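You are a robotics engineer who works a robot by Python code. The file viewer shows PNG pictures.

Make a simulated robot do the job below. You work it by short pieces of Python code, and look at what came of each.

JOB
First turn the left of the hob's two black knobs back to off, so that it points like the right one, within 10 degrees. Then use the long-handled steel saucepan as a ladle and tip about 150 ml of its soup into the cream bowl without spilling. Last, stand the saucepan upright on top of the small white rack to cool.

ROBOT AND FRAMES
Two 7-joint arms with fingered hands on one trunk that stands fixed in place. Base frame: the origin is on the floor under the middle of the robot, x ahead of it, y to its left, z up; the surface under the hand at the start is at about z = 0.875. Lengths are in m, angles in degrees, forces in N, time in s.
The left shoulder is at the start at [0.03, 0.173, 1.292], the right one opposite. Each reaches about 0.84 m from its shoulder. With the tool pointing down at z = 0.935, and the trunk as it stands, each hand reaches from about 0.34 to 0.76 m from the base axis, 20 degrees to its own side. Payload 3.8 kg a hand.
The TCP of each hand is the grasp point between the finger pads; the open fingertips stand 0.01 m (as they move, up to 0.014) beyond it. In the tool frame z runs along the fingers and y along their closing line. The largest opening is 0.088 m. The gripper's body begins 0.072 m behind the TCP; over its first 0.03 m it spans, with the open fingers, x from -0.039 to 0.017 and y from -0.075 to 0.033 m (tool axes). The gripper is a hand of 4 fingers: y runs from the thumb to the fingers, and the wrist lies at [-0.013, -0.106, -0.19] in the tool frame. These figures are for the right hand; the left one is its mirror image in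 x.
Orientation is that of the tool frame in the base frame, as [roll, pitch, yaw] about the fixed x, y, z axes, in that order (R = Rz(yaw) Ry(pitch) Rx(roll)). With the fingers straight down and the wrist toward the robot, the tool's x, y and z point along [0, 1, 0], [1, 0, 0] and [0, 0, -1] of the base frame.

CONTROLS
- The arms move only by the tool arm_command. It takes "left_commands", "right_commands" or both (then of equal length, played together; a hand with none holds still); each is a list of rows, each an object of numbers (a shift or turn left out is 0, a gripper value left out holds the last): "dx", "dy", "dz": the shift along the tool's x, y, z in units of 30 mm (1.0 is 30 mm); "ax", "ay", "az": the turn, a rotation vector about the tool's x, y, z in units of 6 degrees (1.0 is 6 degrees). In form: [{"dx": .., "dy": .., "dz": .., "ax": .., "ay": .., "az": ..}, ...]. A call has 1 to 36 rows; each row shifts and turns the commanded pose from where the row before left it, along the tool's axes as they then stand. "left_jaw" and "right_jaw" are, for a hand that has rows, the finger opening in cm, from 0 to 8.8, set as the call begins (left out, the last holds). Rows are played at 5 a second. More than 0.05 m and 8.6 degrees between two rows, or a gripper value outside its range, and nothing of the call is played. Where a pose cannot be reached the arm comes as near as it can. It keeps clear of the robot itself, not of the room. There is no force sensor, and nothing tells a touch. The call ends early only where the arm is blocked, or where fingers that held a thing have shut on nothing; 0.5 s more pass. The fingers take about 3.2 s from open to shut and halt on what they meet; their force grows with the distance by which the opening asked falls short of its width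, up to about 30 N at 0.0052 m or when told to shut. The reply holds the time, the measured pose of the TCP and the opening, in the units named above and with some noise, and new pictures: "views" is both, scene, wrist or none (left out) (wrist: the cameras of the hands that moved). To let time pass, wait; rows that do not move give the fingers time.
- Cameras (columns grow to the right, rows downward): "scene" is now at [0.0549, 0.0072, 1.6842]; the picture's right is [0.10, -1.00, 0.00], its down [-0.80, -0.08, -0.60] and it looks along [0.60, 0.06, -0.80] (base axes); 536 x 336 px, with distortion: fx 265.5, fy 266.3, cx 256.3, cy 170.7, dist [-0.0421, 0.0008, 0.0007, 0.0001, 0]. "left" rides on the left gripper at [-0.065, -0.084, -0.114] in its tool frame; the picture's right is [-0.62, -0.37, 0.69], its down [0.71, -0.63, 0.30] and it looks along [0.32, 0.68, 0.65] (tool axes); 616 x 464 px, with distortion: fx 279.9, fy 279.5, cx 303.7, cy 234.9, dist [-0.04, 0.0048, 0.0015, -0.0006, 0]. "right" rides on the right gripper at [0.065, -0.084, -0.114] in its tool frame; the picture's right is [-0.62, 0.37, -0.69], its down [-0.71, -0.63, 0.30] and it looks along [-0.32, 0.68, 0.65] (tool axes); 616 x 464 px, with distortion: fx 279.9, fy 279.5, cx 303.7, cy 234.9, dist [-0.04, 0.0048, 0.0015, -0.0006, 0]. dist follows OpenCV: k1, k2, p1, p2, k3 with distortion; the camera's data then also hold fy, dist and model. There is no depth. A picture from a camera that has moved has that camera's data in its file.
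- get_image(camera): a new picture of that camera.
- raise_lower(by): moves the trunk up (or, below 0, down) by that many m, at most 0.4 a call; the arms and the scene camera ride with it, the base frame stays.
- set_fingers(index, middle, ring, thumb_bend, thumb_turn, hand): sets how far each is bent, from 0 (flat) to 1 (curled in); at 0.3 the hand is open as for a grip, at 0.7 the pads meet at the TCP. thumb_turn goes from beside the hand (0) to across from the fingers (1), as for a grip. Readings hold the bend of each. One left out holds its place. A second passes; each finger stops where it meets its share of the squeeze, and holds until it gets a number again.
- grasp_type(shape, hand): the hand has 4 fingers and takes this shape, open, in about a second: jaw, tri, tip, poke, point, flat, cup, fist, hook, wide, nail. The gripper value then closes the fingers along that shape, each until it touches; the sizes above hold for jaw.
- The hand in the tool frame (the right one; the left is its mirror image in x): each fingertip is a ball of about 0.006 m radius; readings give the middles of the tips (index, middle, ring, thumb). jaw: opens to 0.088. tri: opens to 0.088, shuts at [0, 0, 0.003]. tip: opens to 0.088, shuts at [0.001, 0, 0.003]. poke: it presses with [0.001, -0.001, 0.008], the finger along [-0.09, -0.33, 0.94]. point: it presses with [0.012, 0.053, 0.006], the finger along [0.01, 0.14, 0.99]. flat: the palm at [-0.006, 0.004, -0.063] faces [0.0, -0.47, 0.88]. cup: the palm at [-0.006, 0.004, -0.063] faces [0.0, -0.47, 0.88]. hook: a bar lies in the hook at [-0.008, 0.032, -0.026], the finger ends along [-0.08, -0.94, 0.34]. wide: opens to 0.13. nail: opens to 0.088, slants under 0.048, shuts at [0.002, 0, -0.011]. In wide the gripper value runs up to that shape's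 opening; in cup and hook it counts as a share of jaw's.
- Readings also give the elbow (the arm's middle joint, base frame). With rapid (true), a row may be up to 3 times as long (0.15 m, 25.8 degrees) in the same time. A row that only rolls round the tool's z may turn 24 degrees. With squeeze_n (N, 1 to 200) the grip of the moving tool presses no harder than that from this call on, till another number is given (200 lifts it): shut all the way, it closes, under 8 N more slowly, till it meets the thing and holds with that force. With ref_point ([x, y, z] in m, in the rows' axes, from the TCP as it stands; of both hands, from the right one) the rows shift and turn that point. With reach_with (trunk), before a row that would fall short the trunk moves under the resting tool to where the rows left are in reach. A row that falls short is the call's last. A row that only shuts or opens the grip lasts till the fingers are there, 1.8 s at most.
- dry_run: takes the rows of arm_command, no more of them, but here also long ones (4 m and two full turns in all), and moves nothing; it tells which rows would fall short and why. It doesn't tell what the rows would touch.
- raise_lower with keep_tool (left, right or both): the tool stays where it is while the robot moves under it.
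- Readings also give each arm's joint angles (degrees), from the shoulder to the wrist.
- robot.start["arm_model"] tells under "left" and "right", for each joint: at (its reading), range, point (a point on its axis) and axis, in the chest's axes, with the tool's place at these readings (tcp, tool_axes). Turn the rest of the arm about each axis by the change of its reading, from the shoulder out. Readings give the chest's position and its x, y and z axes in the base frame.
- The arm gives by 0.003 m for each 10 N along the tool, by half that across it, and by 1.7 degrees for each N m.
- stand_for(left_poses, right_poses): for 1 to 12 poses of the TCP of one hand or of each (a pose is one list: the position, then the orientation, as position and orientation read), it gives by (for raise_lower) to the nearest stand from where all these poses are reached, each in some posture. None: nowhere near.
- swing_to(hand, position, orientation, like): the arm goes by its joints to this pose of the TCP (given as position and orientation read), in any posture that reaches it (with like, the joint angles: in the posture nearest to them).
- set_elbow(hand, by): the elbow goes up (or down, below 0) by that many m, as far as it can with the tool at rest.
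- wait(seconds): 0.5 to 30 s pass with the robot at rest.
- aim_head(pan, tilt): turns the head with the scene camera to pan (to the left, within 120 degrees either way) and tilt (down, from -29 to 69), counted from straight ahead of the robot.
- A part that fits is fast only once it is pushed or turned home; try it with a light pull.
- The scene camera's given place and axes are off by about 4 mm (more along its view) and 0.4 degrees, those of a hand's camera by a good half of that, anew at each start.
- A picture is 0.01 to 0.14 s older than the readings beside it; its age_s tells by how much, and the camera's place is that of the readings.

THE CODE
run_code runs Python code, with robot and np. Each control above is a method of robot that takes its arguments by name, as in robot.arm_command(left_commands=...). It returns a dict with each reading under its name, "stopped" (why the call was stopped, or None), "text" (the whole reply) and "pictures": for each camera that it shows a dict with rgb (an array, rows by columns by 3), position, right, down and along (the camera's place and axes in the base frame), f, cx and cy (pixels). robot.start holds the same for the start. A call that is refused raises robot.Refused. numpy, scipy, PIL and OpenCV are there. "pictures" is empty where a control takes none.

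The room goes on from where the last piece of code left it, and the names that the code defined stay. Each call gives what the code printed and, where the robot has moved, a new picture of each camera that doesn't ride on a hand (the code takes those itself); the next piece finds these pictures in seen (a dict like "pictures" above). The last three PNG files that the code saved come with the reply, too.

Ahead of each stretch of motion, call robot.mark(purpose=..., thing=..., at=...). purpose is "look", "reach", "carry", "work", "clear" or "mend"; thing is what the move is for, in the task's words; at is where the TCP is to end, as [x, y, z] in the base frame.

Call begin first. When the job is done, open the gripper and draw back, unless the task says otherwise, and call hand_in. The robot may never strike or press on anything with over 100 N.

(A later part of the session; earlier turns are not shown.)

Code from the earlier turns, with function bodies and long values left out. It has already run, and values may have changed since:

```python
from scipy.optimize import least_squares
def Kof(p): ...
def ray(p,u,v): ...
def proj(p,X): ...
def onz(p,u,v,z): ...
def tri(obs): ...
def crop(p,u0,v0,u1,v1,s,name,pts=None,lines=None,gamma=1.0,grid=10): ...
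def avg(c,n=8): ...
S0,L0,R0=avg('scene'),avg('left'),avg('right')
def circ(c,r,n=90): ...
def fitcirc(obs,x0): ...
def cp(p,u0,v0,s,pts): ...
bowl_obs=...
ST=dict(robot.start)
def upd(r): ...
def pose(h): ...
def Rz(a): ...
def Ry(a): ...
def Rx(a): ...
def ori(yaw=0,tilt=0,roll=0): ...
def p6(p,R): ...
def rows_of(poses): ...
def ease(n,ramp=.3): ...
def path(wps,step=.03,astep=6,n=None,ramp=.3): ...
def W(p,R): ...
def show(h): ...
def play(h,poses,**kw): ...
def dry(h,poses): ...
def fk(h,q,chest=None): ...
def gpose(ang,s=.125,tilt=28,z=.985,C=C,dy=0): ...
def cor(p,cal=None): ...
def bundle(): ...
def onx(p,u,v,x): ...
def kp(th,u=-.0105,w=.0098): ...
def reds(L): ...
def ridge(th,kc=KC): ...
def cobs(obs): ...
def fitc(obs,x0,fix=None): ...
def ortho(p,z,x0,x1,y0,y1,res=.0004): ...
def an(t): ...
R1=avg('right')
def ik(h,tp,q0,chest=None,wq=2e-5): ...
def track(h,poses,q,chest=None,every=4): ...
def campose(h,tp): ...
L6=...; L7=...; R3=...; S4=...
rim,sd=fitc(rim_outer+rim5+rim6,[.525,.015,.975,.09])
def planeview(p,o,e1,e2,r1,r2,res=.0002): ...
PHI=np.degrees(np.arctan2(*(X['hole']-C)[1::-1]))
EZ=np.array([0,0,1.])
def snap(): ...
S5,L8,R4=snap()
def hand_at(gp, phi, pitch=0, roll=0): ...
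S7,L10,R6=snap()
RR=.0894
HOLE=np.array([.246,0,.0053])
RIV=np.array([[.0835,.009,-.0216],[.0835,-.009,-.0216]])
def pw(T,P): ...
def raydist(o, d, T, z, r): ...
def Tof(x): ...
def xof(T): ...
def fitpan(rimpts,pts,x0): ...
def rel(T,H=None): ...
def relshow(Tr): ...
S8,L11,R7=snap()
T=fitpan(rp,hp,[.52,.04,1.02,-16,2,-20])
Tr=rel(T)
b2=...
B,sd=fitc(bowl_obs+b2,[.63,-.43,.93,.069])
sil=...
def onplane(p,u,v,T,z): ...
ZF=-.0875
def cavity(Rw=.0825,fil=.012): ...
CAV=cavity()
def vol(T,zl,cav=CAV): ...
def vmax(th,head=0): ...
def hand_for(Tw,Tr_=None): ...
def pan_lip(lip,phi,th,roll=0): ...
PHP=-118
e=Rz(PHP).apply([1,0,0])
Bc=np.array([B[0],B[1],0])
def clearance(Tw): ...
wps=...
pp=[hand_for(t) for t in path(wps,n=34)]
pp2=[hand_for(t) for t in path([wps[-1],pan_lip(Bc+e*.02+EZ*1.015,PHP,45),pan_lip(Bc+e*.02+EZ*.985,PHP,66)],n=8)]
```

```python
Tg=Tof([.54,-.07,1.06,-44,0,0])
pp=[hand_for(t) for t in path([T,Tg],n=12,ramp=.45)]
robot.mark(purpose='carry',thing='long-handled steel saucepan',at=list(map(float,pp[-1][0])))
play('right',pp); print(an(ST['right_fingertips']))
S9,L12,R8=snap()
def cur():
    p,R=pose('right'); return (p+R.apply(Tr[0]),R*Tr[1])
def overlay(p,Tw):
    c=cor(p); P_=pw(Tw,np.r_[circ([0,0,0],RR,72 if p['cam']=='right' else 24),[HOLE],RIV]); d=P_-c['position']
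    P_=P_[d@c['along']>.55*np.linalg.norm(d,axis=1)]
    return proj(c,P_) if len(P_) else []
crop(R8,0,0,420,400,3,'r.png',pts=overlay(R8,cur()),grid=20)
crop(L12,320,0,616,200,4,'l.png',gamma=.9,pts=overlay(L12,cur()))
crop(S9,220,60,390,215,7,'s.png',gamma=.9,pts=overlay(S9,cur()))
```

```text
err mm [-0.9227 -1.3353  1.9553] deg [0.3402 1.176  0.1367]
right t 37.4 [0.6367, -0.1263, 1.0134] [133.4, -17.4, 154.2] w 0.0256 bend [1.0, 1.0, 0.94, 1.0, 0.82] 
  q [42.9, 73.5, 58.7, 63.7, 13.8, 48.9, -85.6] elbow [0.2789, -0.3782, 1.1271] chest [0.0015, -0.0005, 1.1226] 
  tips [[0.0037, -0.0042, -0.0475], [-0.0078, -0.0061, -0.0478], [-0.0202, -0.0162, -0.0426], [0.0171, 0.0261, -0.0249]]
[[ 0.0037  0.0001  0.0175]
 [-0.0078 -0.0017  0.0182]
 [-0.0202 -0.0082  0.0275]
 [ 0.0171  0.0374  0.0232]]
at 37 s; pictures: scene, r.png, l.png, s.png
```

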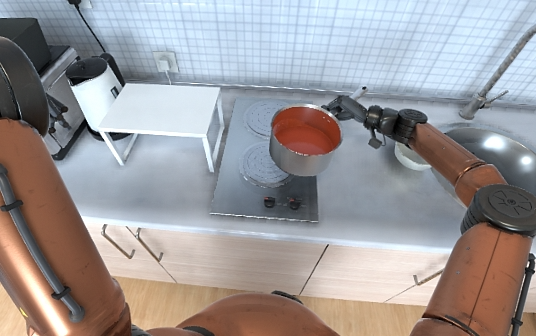

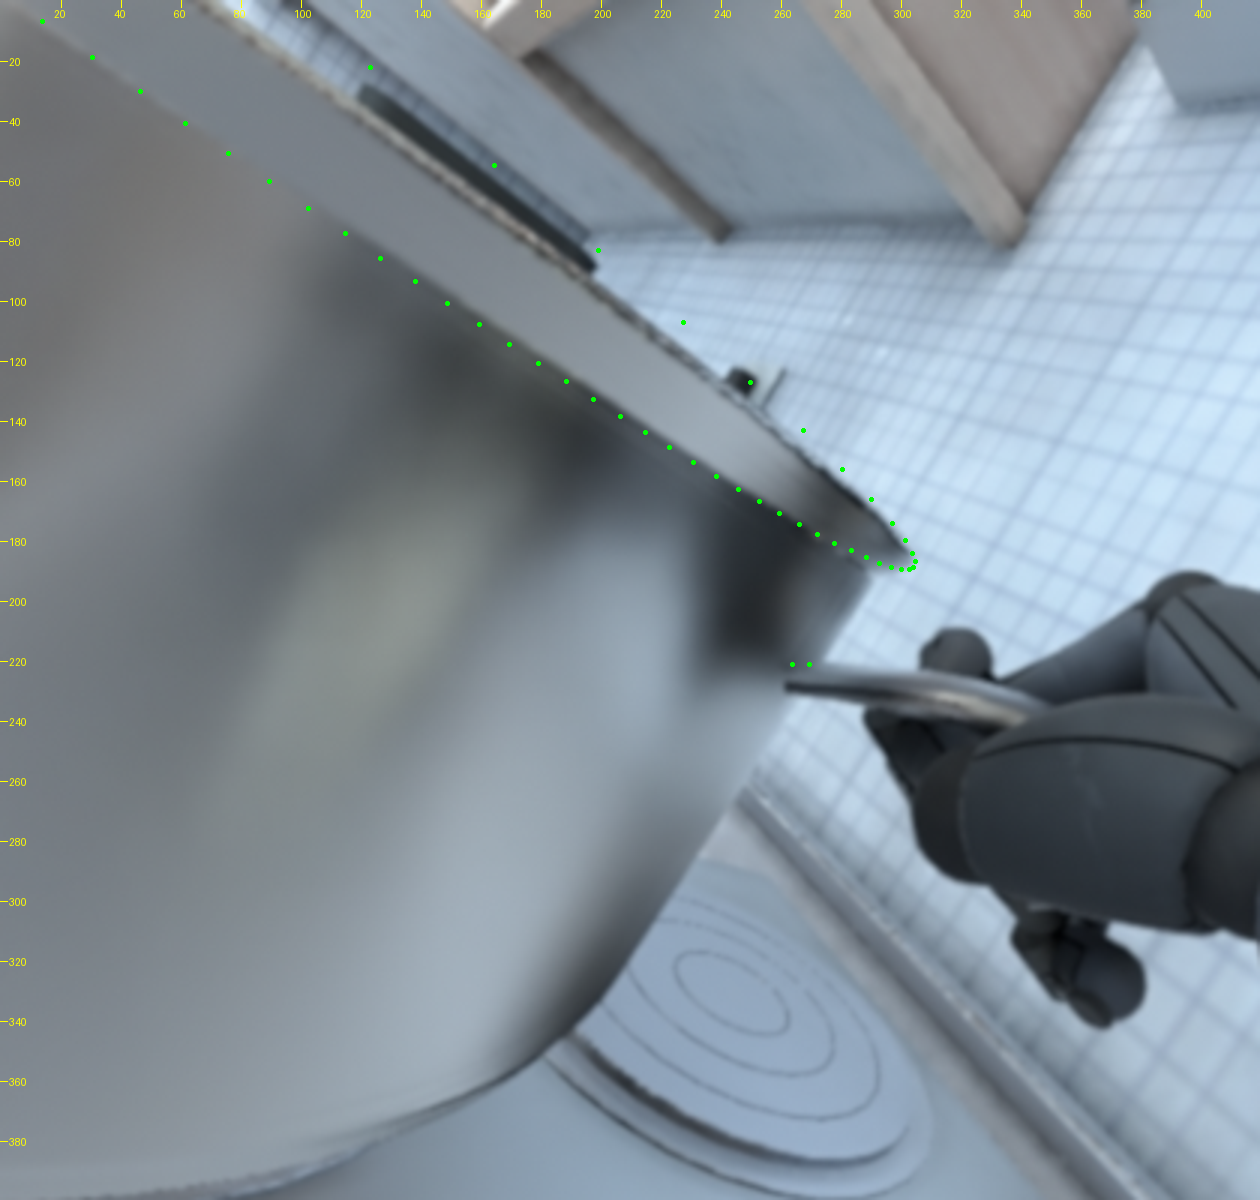

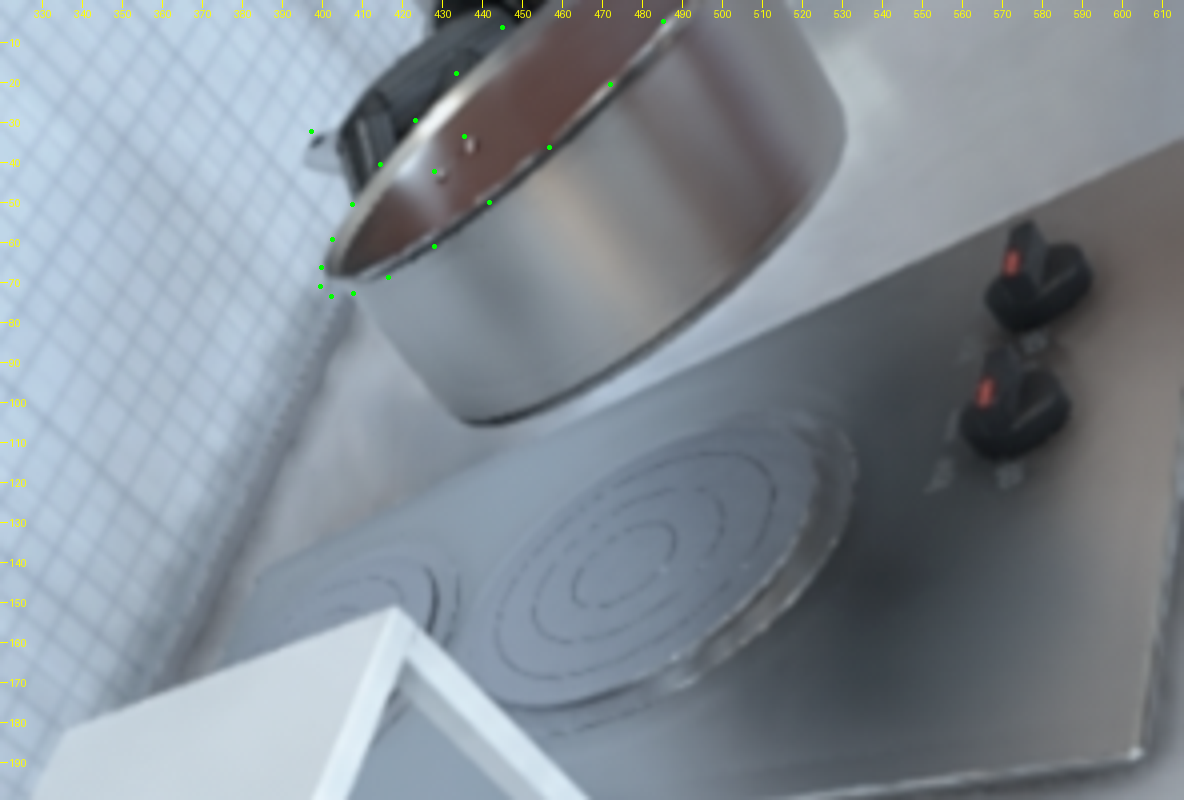

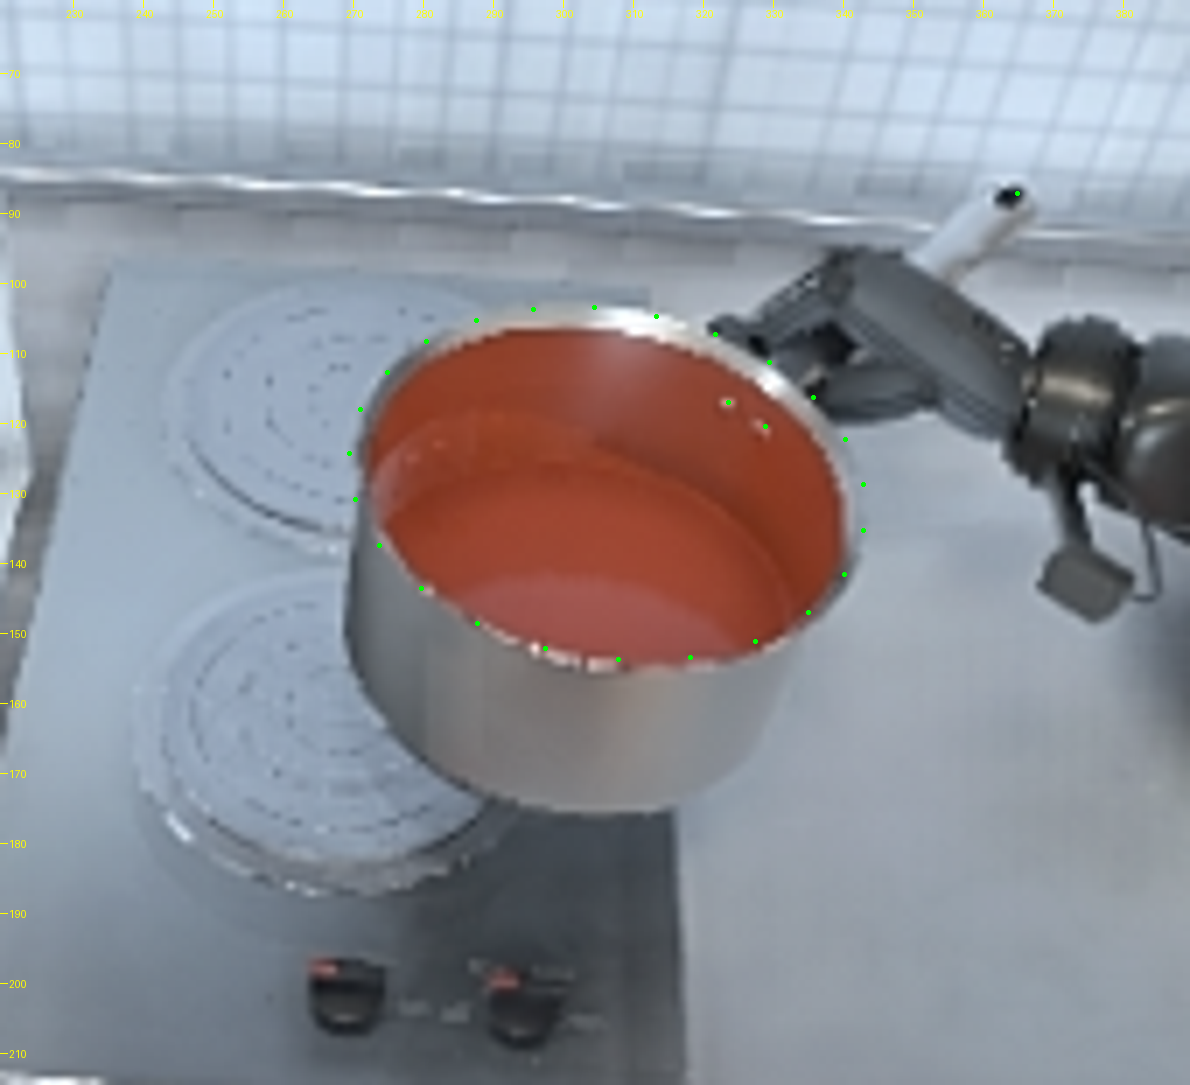

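```python
rp=cp(S9,220,60,7,[(570,303),(470,320),(395,365),(361,440),(380,535),(440,602),(540,654),(660,669),(770,650),(840,590),(858,520),(830,430),(770,365),(680,320)])+\
 cp(L12,320,0,4,[(548,2),(470,70),(410,135),(355,205),(326,262),(360,280),(440,242),(520,182),(600,100),(680,12)])+\
 cp(R8,0,0,3,[(210,3),(350,100),(500,210),(650,325),(770,420),(870,507),(905,548)])
hp=[c+(HOLE,) for c in cp(S9,220,60,7,[(1009,197)])+cp(L12,320,0,4,[(317,141)])]
T=fitpan(rp,hp,xof(cur())); Tr=rel(T); relshow(Tr); T9=T
PHP=-110; e=Rz(PHP).apply([1,0,0])
wps=[T,Tof([.555,-.25,1.08,-72,0,0]),Tof([.578,-.45,1.09,-101,8,0]),pan_lip(Bc+e*.028+EZ*1.048,PHP,32)]
pp=[hand_for(t) for t in path(wps,n=30,step=.03,astep=4.5)]
robot.mark(purpose='carry',thing='long-handled steel saucepan',at=list(map(float,pp[-1][0])))
if dry('right',pp)['text'].startswith('every'):
    play('right',pp); print(an(ST['right_fingertips']))
    S10,L13,R9=snap(); print(xof(cur()))
    crop(R9,0,0,420,400,3,'r.png',pts=overlay(R9,cur()),grid=20)
    crop(S10,380,50,536,200,8,'s.png',gamma=.9,pts=overlay(S10,cur()))
```

```text
pan [  0.5383  -0.0729   1.0637 -42.931   -1.2562   0.7697] rms 0.66
in hand [ -0.1217   0.0277  -0.0384 -11.9685  20.1747 -12.8685]
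every row is in reach
right fingertips at the last pose, as now bent (base frame): [[0.542, -0.633, 1.143], [0.54, -0.645, 1.145], [0.534, -0.659, 1.138], [0.581, -0.623, 1.14]]
err mm [-1.6494  1.0188 -3.6869] deg [0.6029 0.2095 0.111 ]
right t 44.4 [0.5722, -0.6471, 1.1088] [143.9, 13.7, 86.8] w 0.026 bend [1.0, 1.0, 0.94, 1.0, 0.81] 
  q [75.0, 47.9, 57.3, 59.2, 12.4, 20.3, -87.6] elbow [0.1271, -0.4633, 1.2311] chest [0.0008, -0.0006, 1.1221] 
  tips [[0.0037, -0.0042, -0.0475], [-0.0078, -0.0061, -0.0478], [-0.0202, -0.0162, -0.0426], [0.0166, 0.0276, -0.0251]]
[[ 0.0037  0.0001  0.0175]
 [-0.0078 -0.0017  0.0182]
 [-0.0202 -0.0082  0.0275]
 [ 0.0166  0.0387  0.0223]]
[   0.5868   -0.5263    1.0929 -109.6404   31.5039   -0.4722]
at 44 s; pictures: scene, r.png, s.png
```

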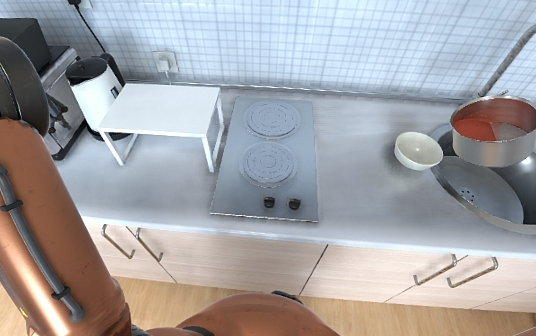

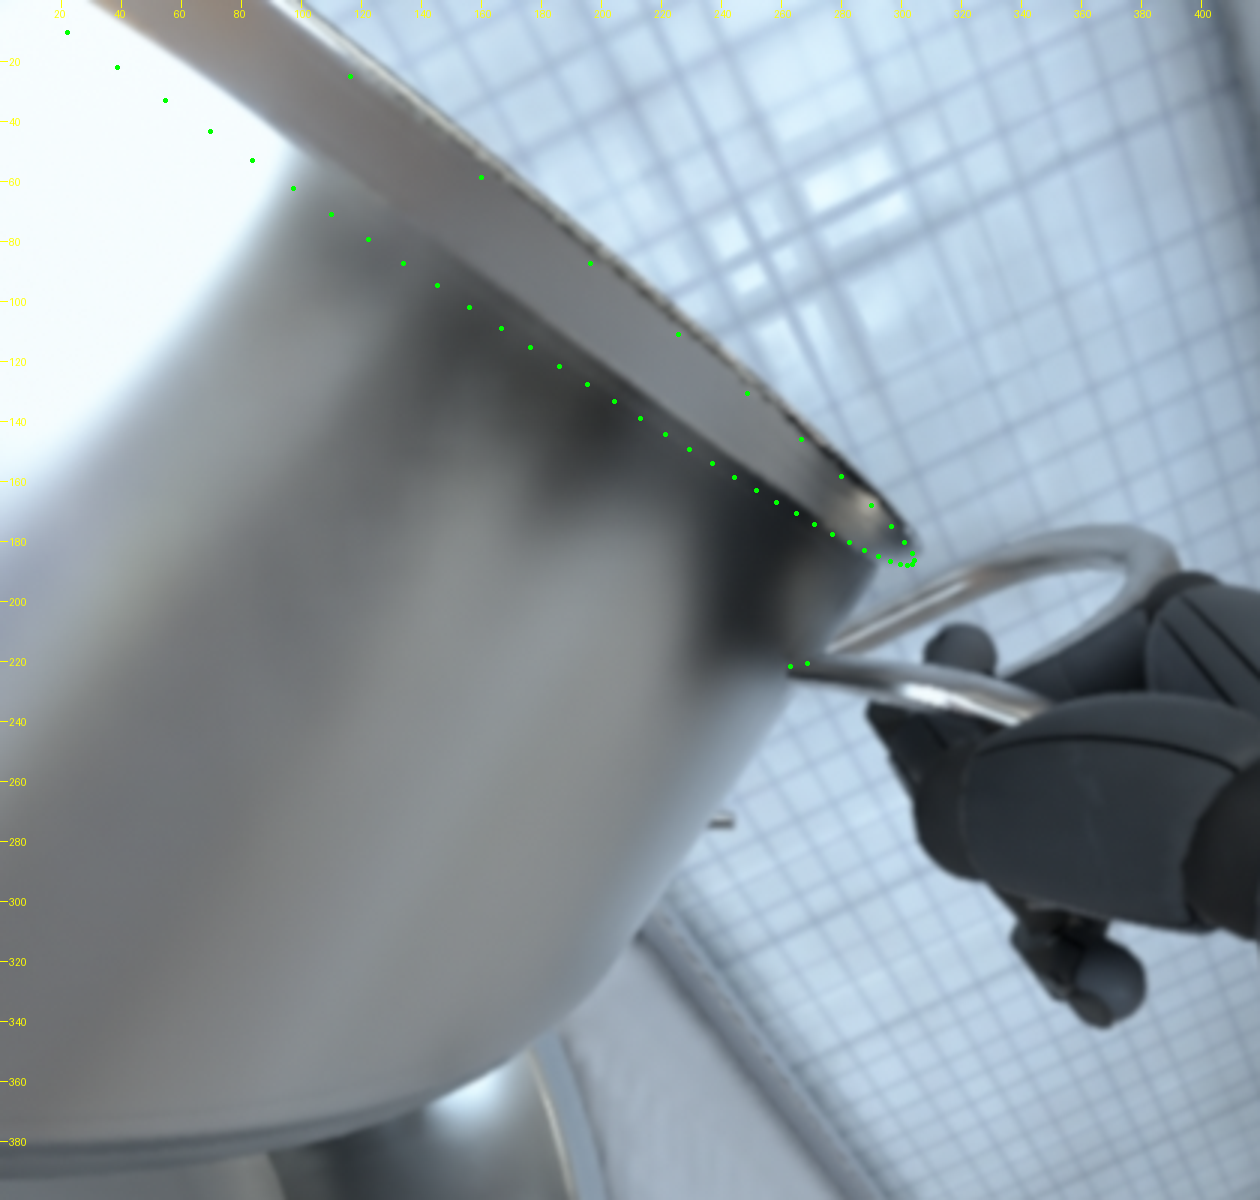

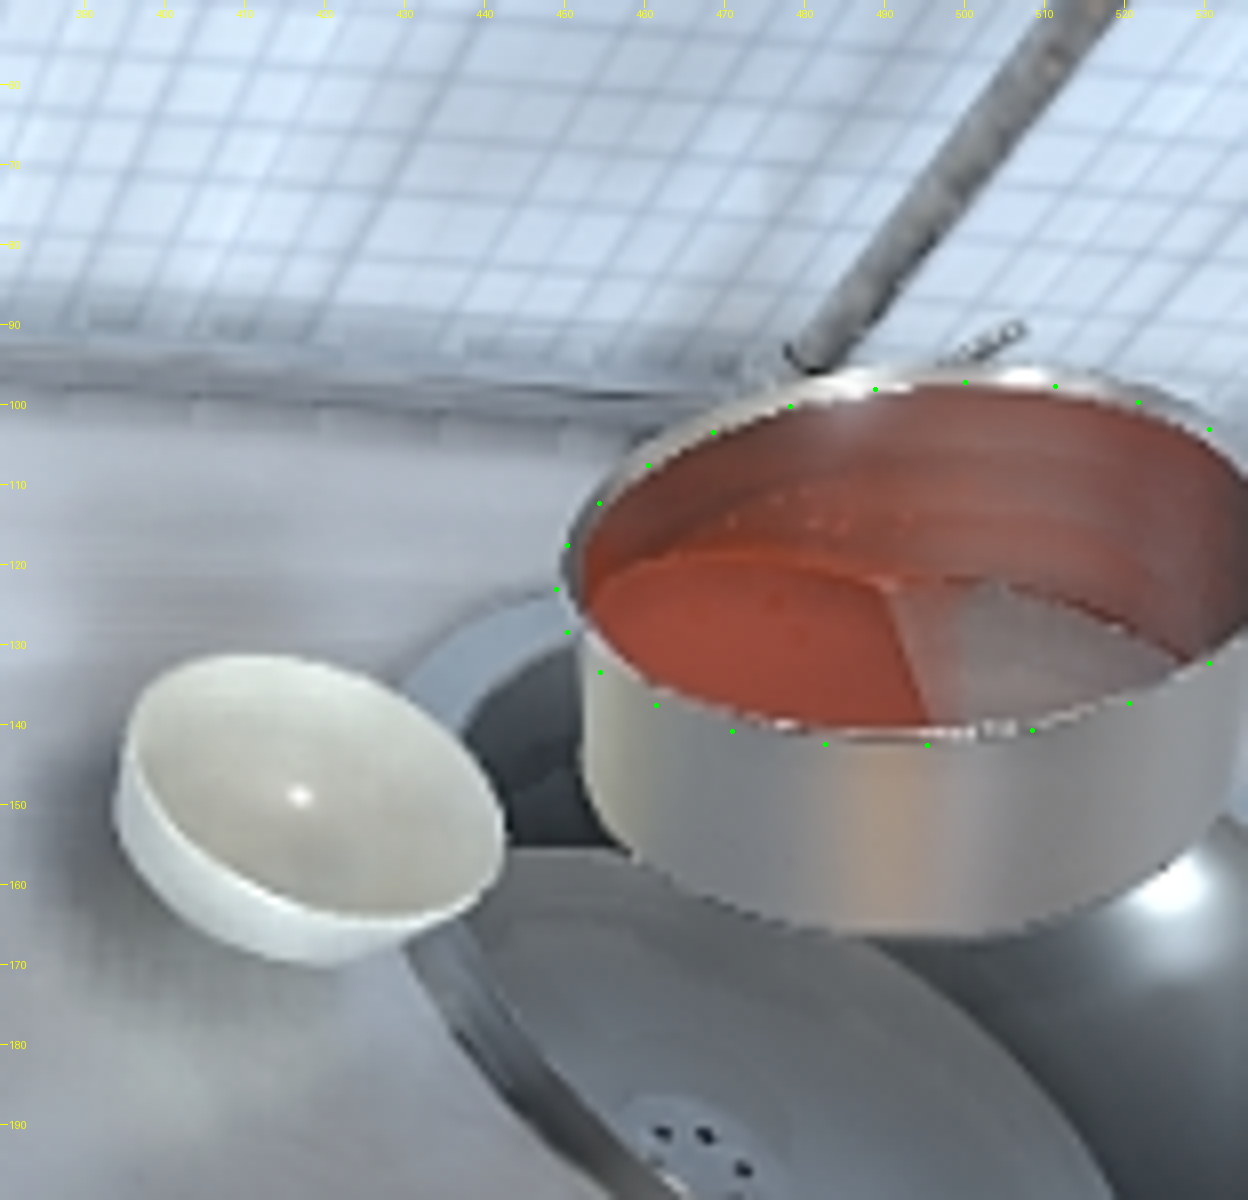

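```python
robot.mark(purpose='look',thing='cream bowl',at=list(map(float,pose('right')[0])))
upd(robot.aim_head(pan=-12,tilt=45)); show('right')
S11,L14,R10=snap(); print(S11['position'],proj(cor(S11),[B[:3],pw(cur(),HOLE),[.56,-.6,1.283]]))
crop(S11,335,75,536,200,7,'s.png',gamma=.9)
crop(R10,0,0,420,400,3,'r.png',grid=20)
```

```text
right t 45.6 [0.5723, -0.6474, 1.1084] [143.9, 13.7, 86.7] w 0.0259 bend [1.0, 1.0, 0.94, 1.0, 0.81] 
  q [75.0, 48.0, 57.3, 59.2, 12.4, 20.4, -87.6] elbow [0.1271, -0.4633, 1.2311] chest [0.0009, -0.0007, 1.1221] 
  tips [[0.0037, -0.0042, -0.0475], [-0.0078, -0.0061, -0.0478], [-0.0202, -0.0162, -0.0426], [0.0166, 0.0276, -0.0251]]
[ 0.0617 -0.0182  1.5248] [[341.8702 161.1162]
 [493.559   87.5667]
 [452.9944  60.3857]]
at 46 s; pictures: scene, s.png, r.png
```

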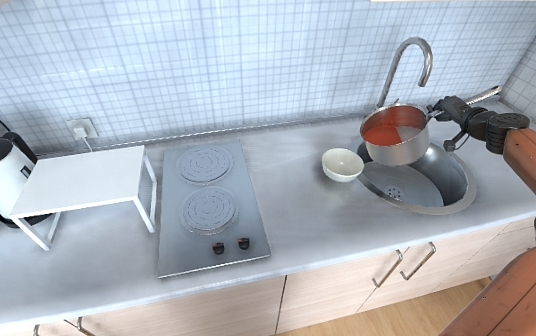

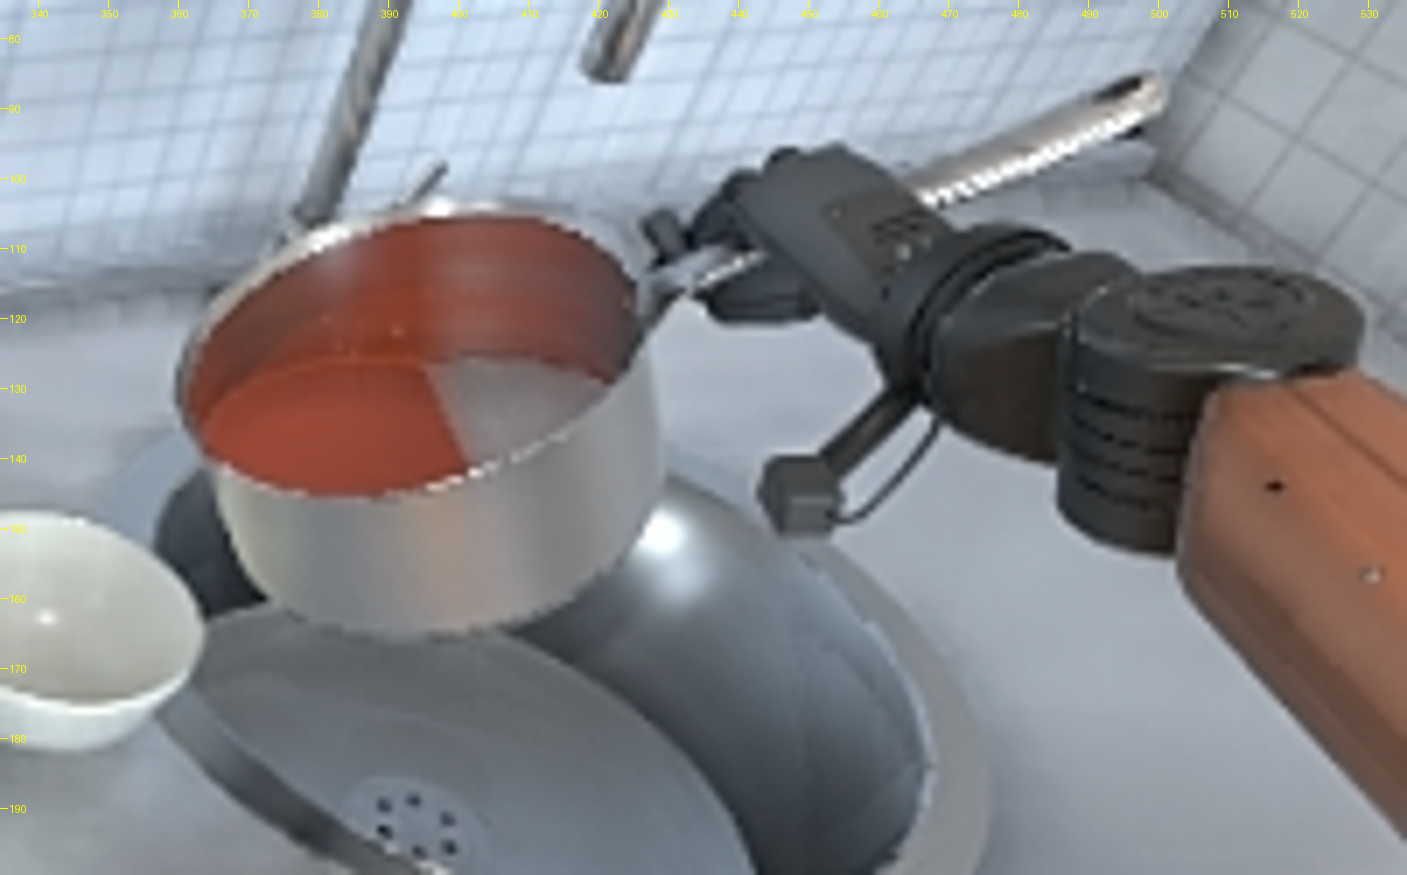

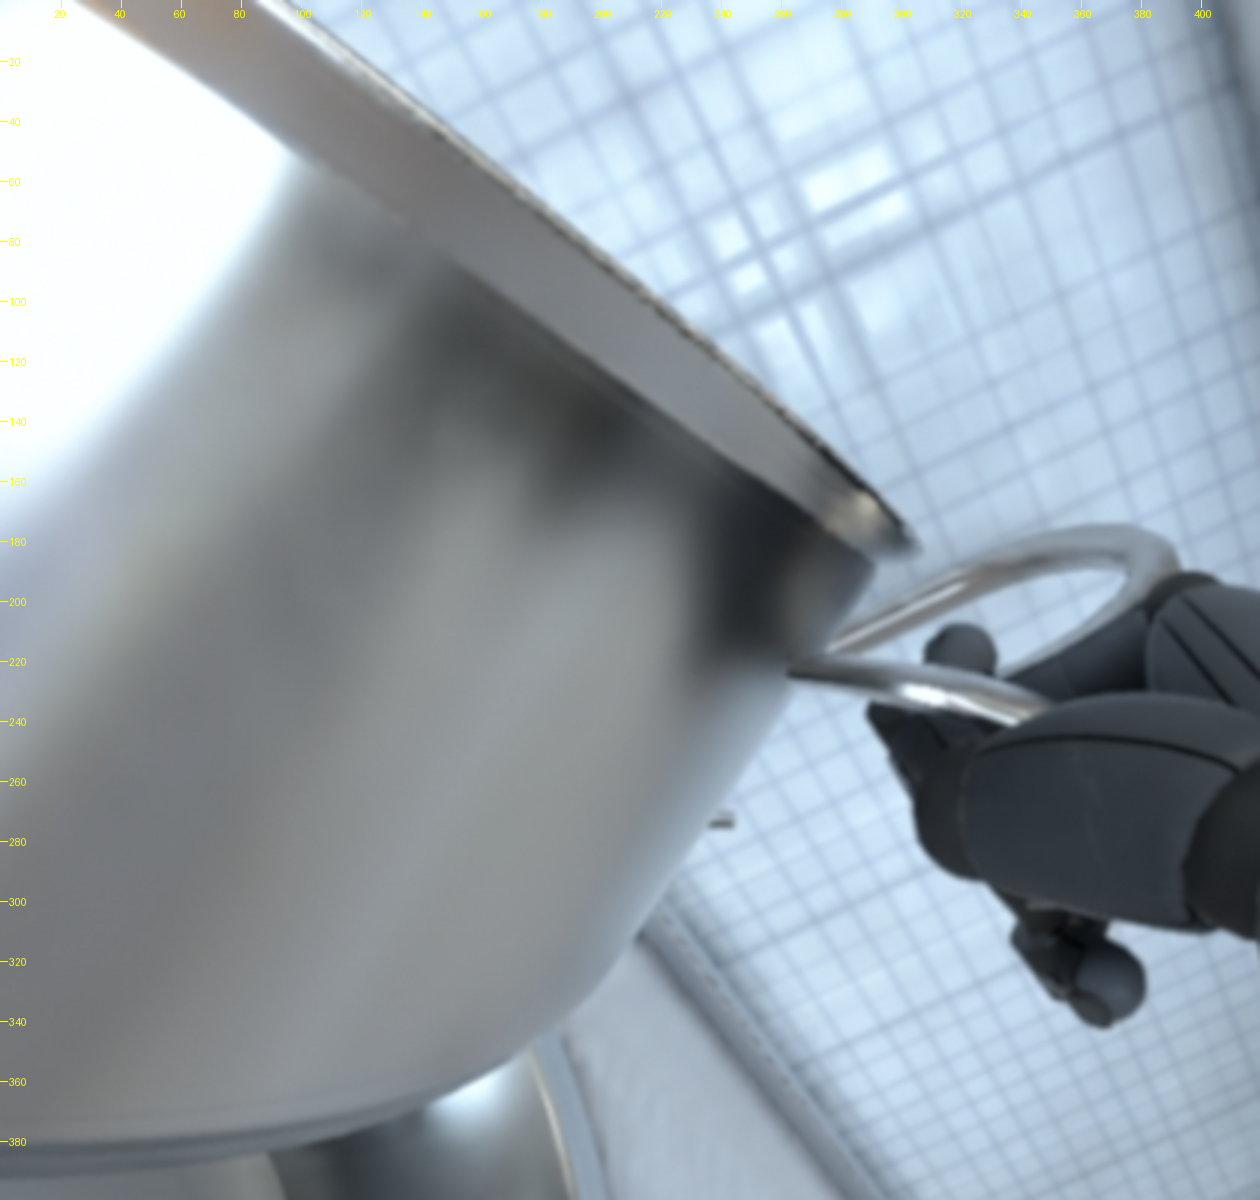

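```python
def axdist(o,d,T):
    n=np.cross(T[1].apply(EZ),d); return abs((o-T[0])@n)/np.linalg.norm(n)
T4=Tof([rim[0],rim[1],rim[2],PHI,0,0])
print([round(axdist(*ray(p,u,v),T4),4) for p,u,v in cobs(cp(R4,0,0,2,[(630,357),(540,425),(470,480),(400,533)]))])
print([round(axdist(*ray(p,u,v),T9),4) for p,u,v in cobs(cp(R8,0,0,3,[(868,582),(830,645),(760,760),(690,870),(630,960)]))])
RW=.0835
GS=pw(Tr,[.135,0,-.0106])
def fitpan2(rimpts,wall,pts,x0,quiet=False):
    wt=lambda p:.6 if p['cam']=='right' else 1.5
    rays=[(ray(p,u,v),wt(p)) for p,u,v in cobs(rimpts)]; wr=[(ray(p,u,v),1500 if p['cam']=='right' else 400) for p,u,v in cobs(wall)]; pts=[(cor(p),u,v,P) for p,u,v,P in pts]
    H=pose('right'); gs=H[0]+H[1].apply(GS)
    def res(x):
        T=Tof(x); r=[w*raydist(o,d,T,0,RR) for (o,d),w in rays]+[w*(axdist(o,d,T)-RW) for (o,d),w in wr]
        for p,u,v,P in pts: r+=list(proj(p,pw(T,P))[0]-[u,v])
        return r+list((T[1].inv().apply(gs-T[0])-[.135,0,-.0106])/[.01,.001,.001])
    s=least_squares(res,x0,x_scale=[.001]*3+[.5]*3); T=Tof(s.x)
    rimw=pw(T,circ([0,0,0],RR,720)); lip=rimw[rimw[:,2].argmin()]
    print('pan',s.x,'rms',np.std(s.fun).round(2),'tilt',np.degrees(np.arccos(T[1].apply(EZ)[2])).round(2),'lip',lip,'off',lip[:2]-B[:2],'clear',clearance(T)); return T
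rp=cp(S11,335,75,7,[(480,198),(380,208),(290,245),(210,315),(174,390),(205,455),(290,494),(380,497),(480,473),(570,428),(640,350),(640,260),(580,213)])+\
 cp(R10,0,0,3,[(268,2),(400,103),(550,220),(700,338),(820,440),(890,510)])
wl=cp(R10,0,0,3,[(868,580),(830,635),(760,735),(700,825),(650,905)])
T=fitpan2(rp,wl,[c+(HOLE,) for c in cp(S11,335,75,7,[(1120,89)])],xof(cur())); Tr=rel(T); relshow(Tr)
def floorlevel(obs,T):
    P_=np.array([onplane(p,u,v,T,ZF) for p,u,v in cobs(obs)]); z=pw(T,P_)[:,2]; print('edge',P_[:,0],'z',z,'vol',vol(T,z.mean())); return z.mean()
floorlevel(cp(S11,335,75,7,[(433,385),(449,422),(464,460)]),T); floorlevel(cp(S10,380,50,8,[(888,610),(908,665),(925,715)]),T)
crop(S11,310,90,440,195,9,'s.png',gamma=.9,pts=np.r_[overlay(S11,T),proj(cor(S11),circ(B[:3],B[3],24))])
```

```text
[np.float64(0.085), np.float64(0.0846), np.float64(0.0847), np.float64(0.0843)]
[np.float64(0.0854), np.float64(0.0857), np.float64(0.0861), np.float64(0.0861), np.float64(0.0857)]
pan [   0.5874   -0.5259    1.0965 -109.8072   30.1008    1.1865] rms 0.36 tilt 30.12 lip [ 0.6107 -0.4522  1.0517] off [-0.0135 -0.0222] clear (np.float64(0.0398), np.float64(0.9744))
in hand [ -0.1215   0.0286  -0.0344 -12.3462  18.8163 -11.1179]
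edge [0.0135 0.0139 0.0137] z [1.0289 1.0286 1.028 ] vol 313.3488012334567
edge [0.0037 0.0072 0.01  ] z [1.024  1.0253 1.0262] vol 265.3898914830837
at 46 s; pictures: s.png
```

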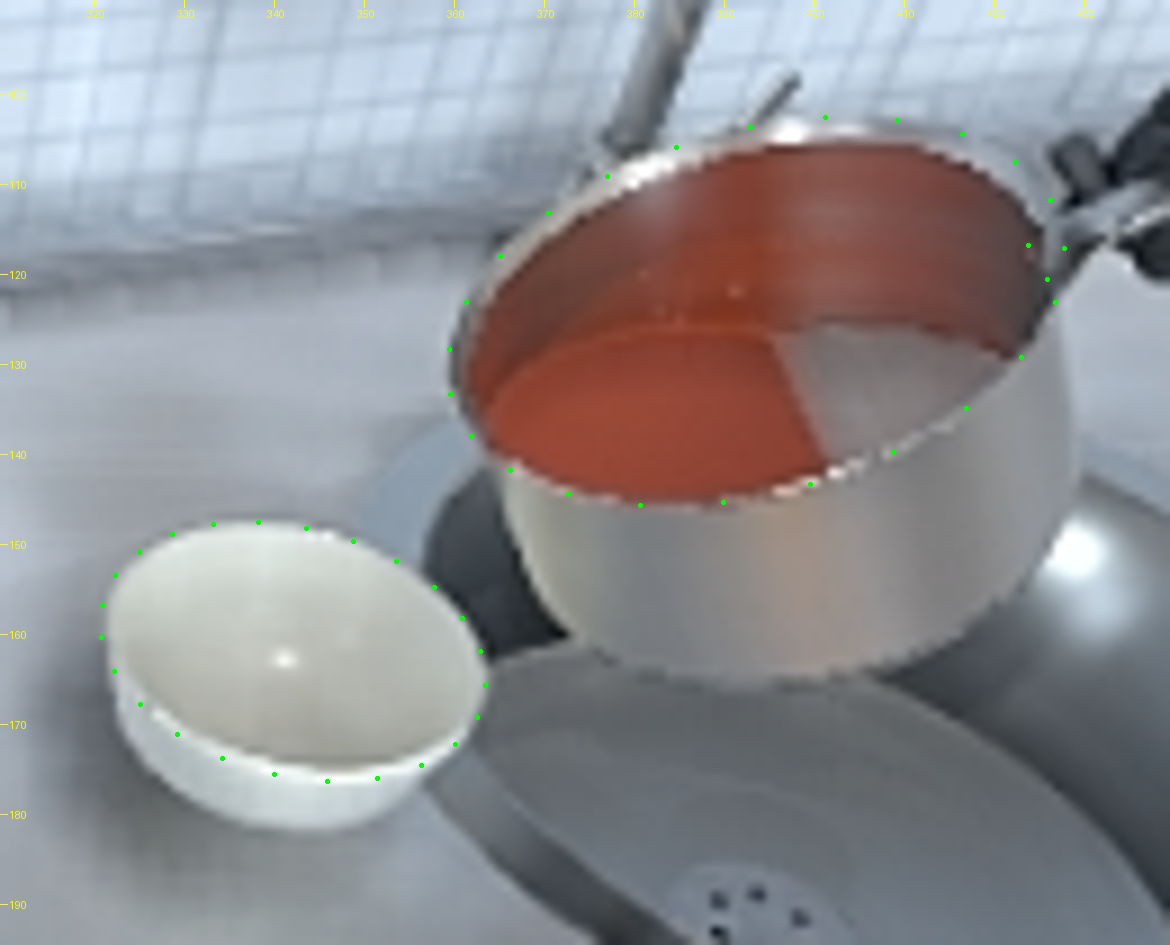

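```python
RW=.0848
Tg=pan_lip(Bc+e*(-.008)+EZ*1.014,PHP,44); print(clearance(Tg))
pp=[hand_for(t) for t in path([cur(),Tg],n=11,ramp=.48)]
robot.mark(purpose='work',thing='soup into the cream bowl',at=list(map(float,pp[-1][0])))
if dry('right',pp)['text'].startswith('every'):
    play('right',pp); print(an(ST['right_fingertips']))
    S12,L15,R11=snap(); print(xof(cur()))
    crop(R11,0,0,420,400,3,'r.png',grid=20)
    crop(S12,310,55,500,195,7,'s.png',gamma=.9)
    crop(S12,310,95,440,195,9,'l.png',gamma=.9,pts=overlay(S12,cur()))
```

```text
(np.float64(0.0182), np.float64(0.9512))
every row is in reach
right fingertips at the last pose, as now bent (base frame): [[0.563, -0.576, 1.149], [0.562, -0.587, 1.154], [0.555, -0.602, 1.151], [0.603, -0.568, 1.14]]
err mm [1.0109 0.3507 0.2895] deg [ 0.1138 -0.0969  0.1144]
right t 47.9 [0.5915, -0.598, 1.1162] [149.1, 26.6, 87.7] w 0.0259 bend [1.0, 1.0, 0.94, 1.0, 0.81] 
  q [68.9, 38.2, 48.6, 73.0, 8.2, 6.0, -85.7] elbow [0.1314, -0.4403, 1.28] chest [0.001, -0.0004, 1.1221] 
  tips [[0.0038, -0.0036, -0.0479], [-0.0078, -0.0061, -0.0478], [-0.0202, -0.0162, -0.0426], [0.0165, 0.0275, -0.0263]]
[[ 0.0038  0.0004  0.0169]
 [-0.0078 -0.0017  0.0182]
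 [-0.0202 -0.0082  0.0275]
 [ 0.0165  0.038   0.0213]]
[   0.6058   -0.4824    1.0766 -109.9359   43.86      0.0725]
at 49 s; pictures: scene, r.png, s.png, l.png
```

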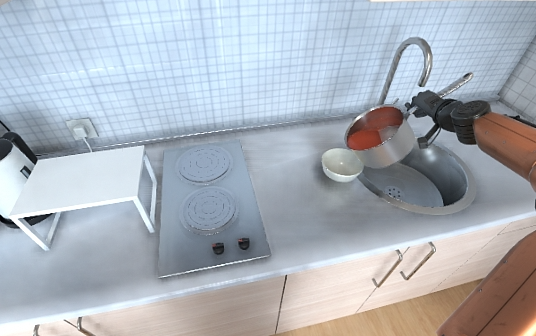

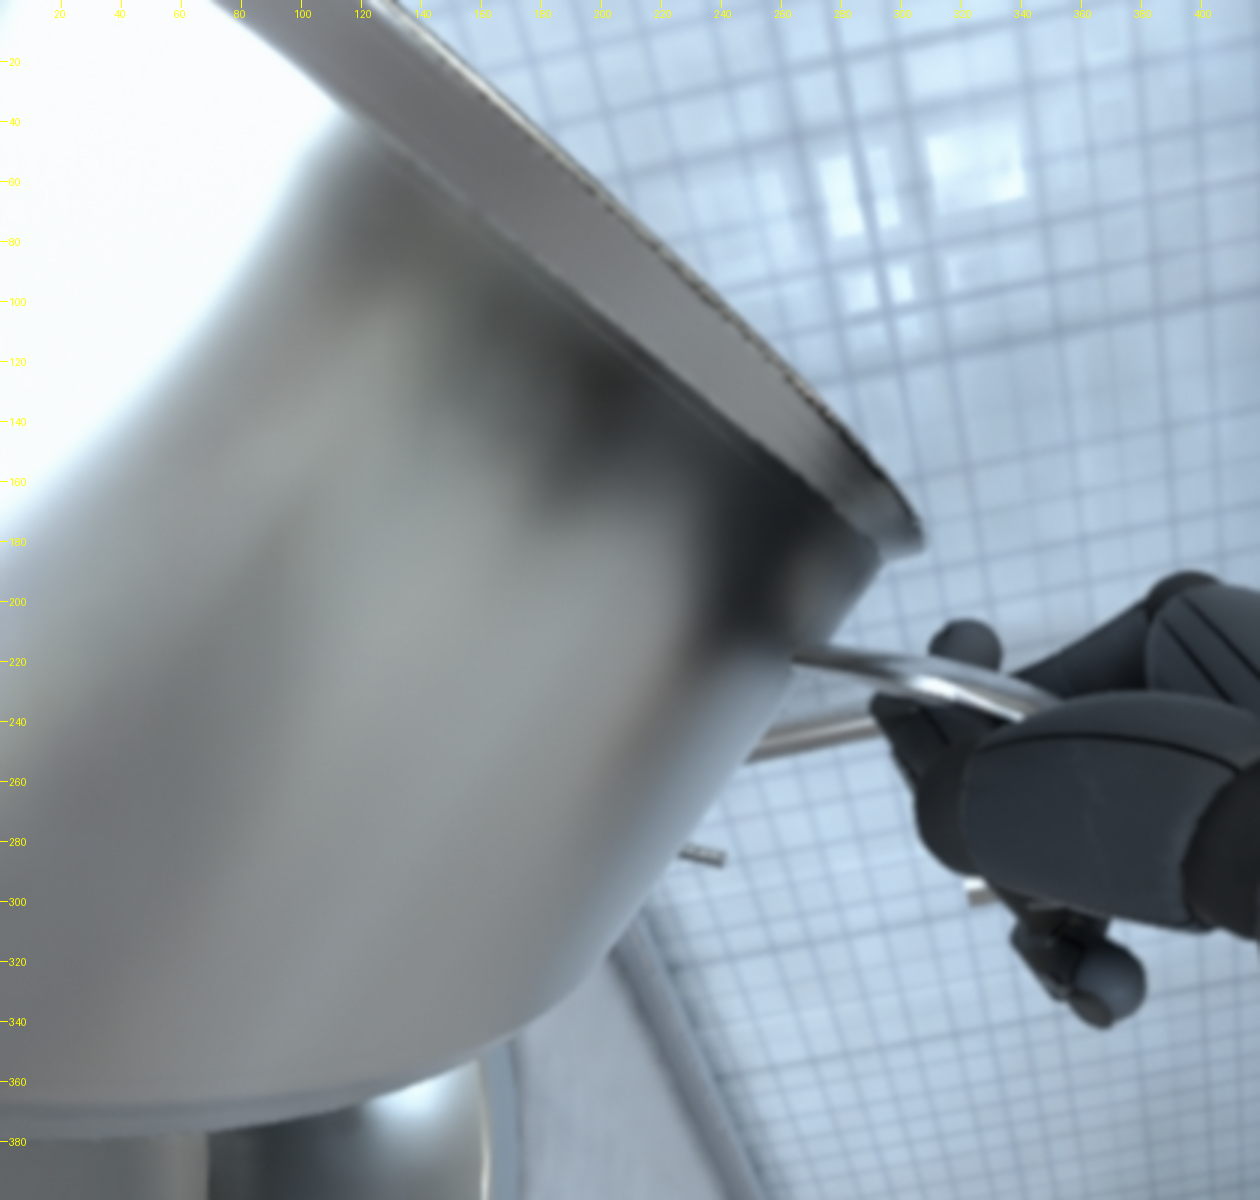

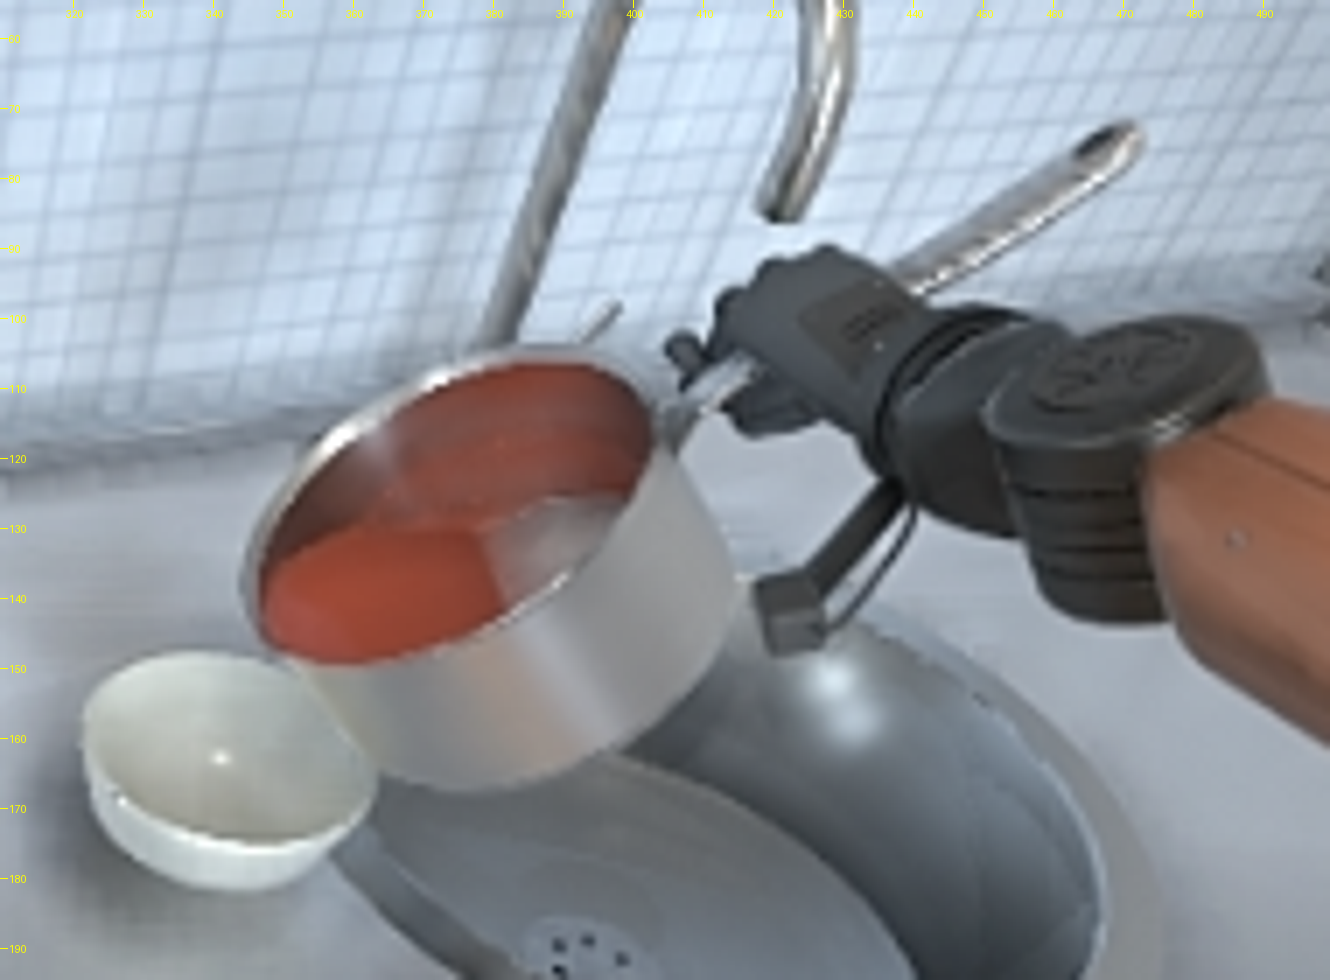

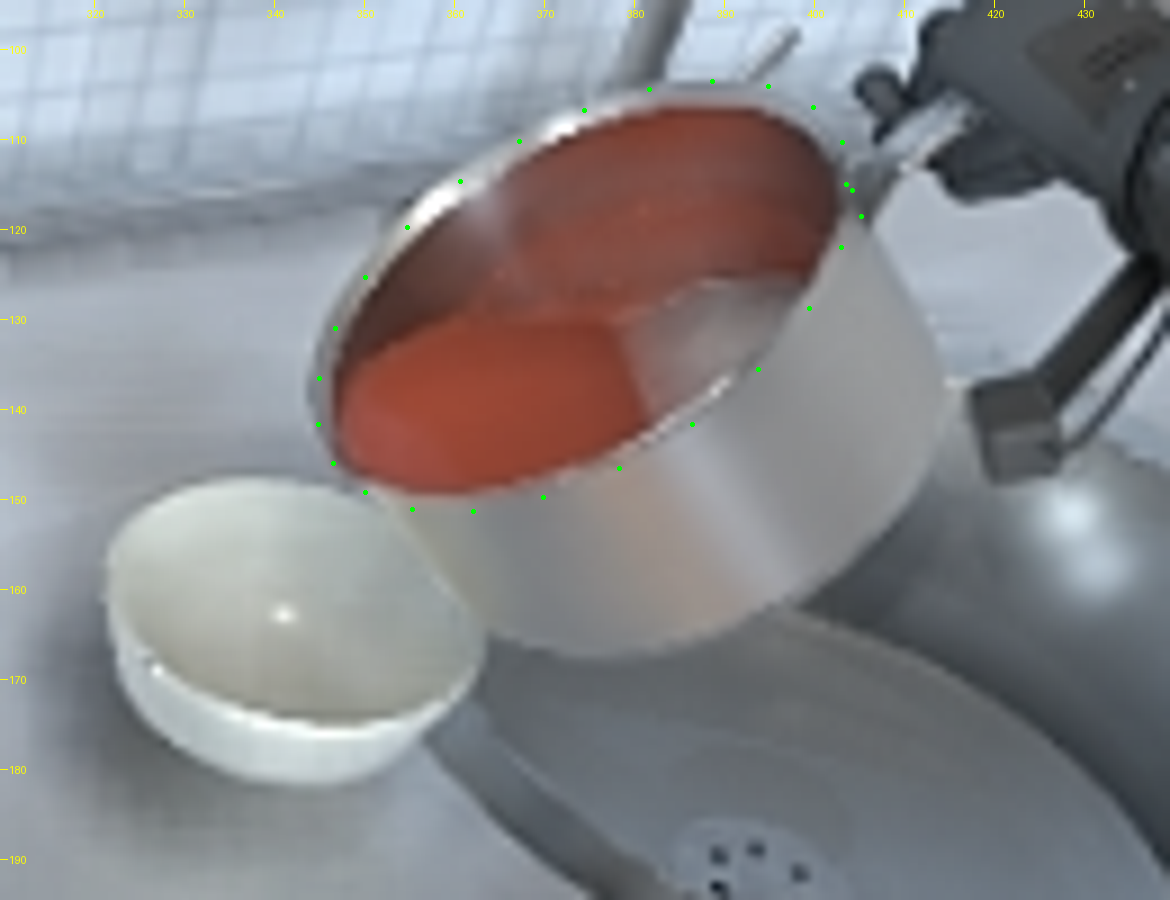

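```python
rp=cp(S12,310,55,7,[(545,343),(440,367),(340,422),(275,495),(240,580),(258,635),(320,665),(400,660),(490,625),(565,580),(625,510),(658,430),(625,365)])+\
 cp(R11,0,0,3,[(397,2),(500,100),(620,212),(740,325),(840,428),(905,505)])
wl=cp(R11,0,0,3,[(872,578),(835,632),(770,722),(700,822),(640,905)])
T=fitpan2(rp,wl,[c+(HOLE,) for c in cp(S12,310,55,7,[(1099,143)])],xof(cur())); Tr=rel(T); relshow(Tr); T12=T
floorlevel(cp(S12,310,55,7,[(485,545),(496,575),(507,605)]),T)
def soupline(T,zl,cav=None,Rw=.0825,fil=.012):
    # outline of the soup surface on the pan's inside
    n=T[1].inv().apply(EZ); out=[]
    prof=np.r_[[[r,ZF] for r in np.linspace(0,Rw-fil,30)],[[Rw-fil+fil*np.sin(a),ZF+fil-fil*np.cos(a)] for a in np.linspace(0,np.pi/2,8)],[[Rw,-.0075],[.0888,0]]]
    for a in np.radians(np.arange(0,360,6)):
        P_=pw(T,np.c_[prof[:,0]*np.cos(a),prof[:,0]*np.sin(a),prof[:,1]]); h=P_[:,2]-zl
        for i in np.where(h[:-1]*h[1:]<0)[0]: out.append(P_[i]+(P_[i+1]-P_[i])*h[i]/(h[i]-h[i+1]))
    return np.array(out)
from scipy.optimize import brentq
zl=brentq(lambda z:vol(T,z)-310,.9,1.1); print(zl)
crop(S12,330,95,420,175,13,'l.png',gamma=.9,pts=np.r_[overlay(S12,T),proj(cor(S12),soupline(T,zl))])
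```

```text
pan [   0.6087   -0.4823    1.0786 -111.3444   42.6178   -0.1424] rms 0.52 tilt 42.62 lip [ 0.6327 -0.421   1.0181] off [0.0084 0.0089] clear (np.float64(0.0214), np.float64(0.9537))
in hand [ -0.1208   0.0316  -0.0327 -13.6655  17.8028 -11.8833]
edge [-0.0081 -0.0071 -0.0061] z [1.0086 1.0094 1.0101] vol 269.4575156049964
1.0123942009171236
at 49 s; pictures: l.png
```

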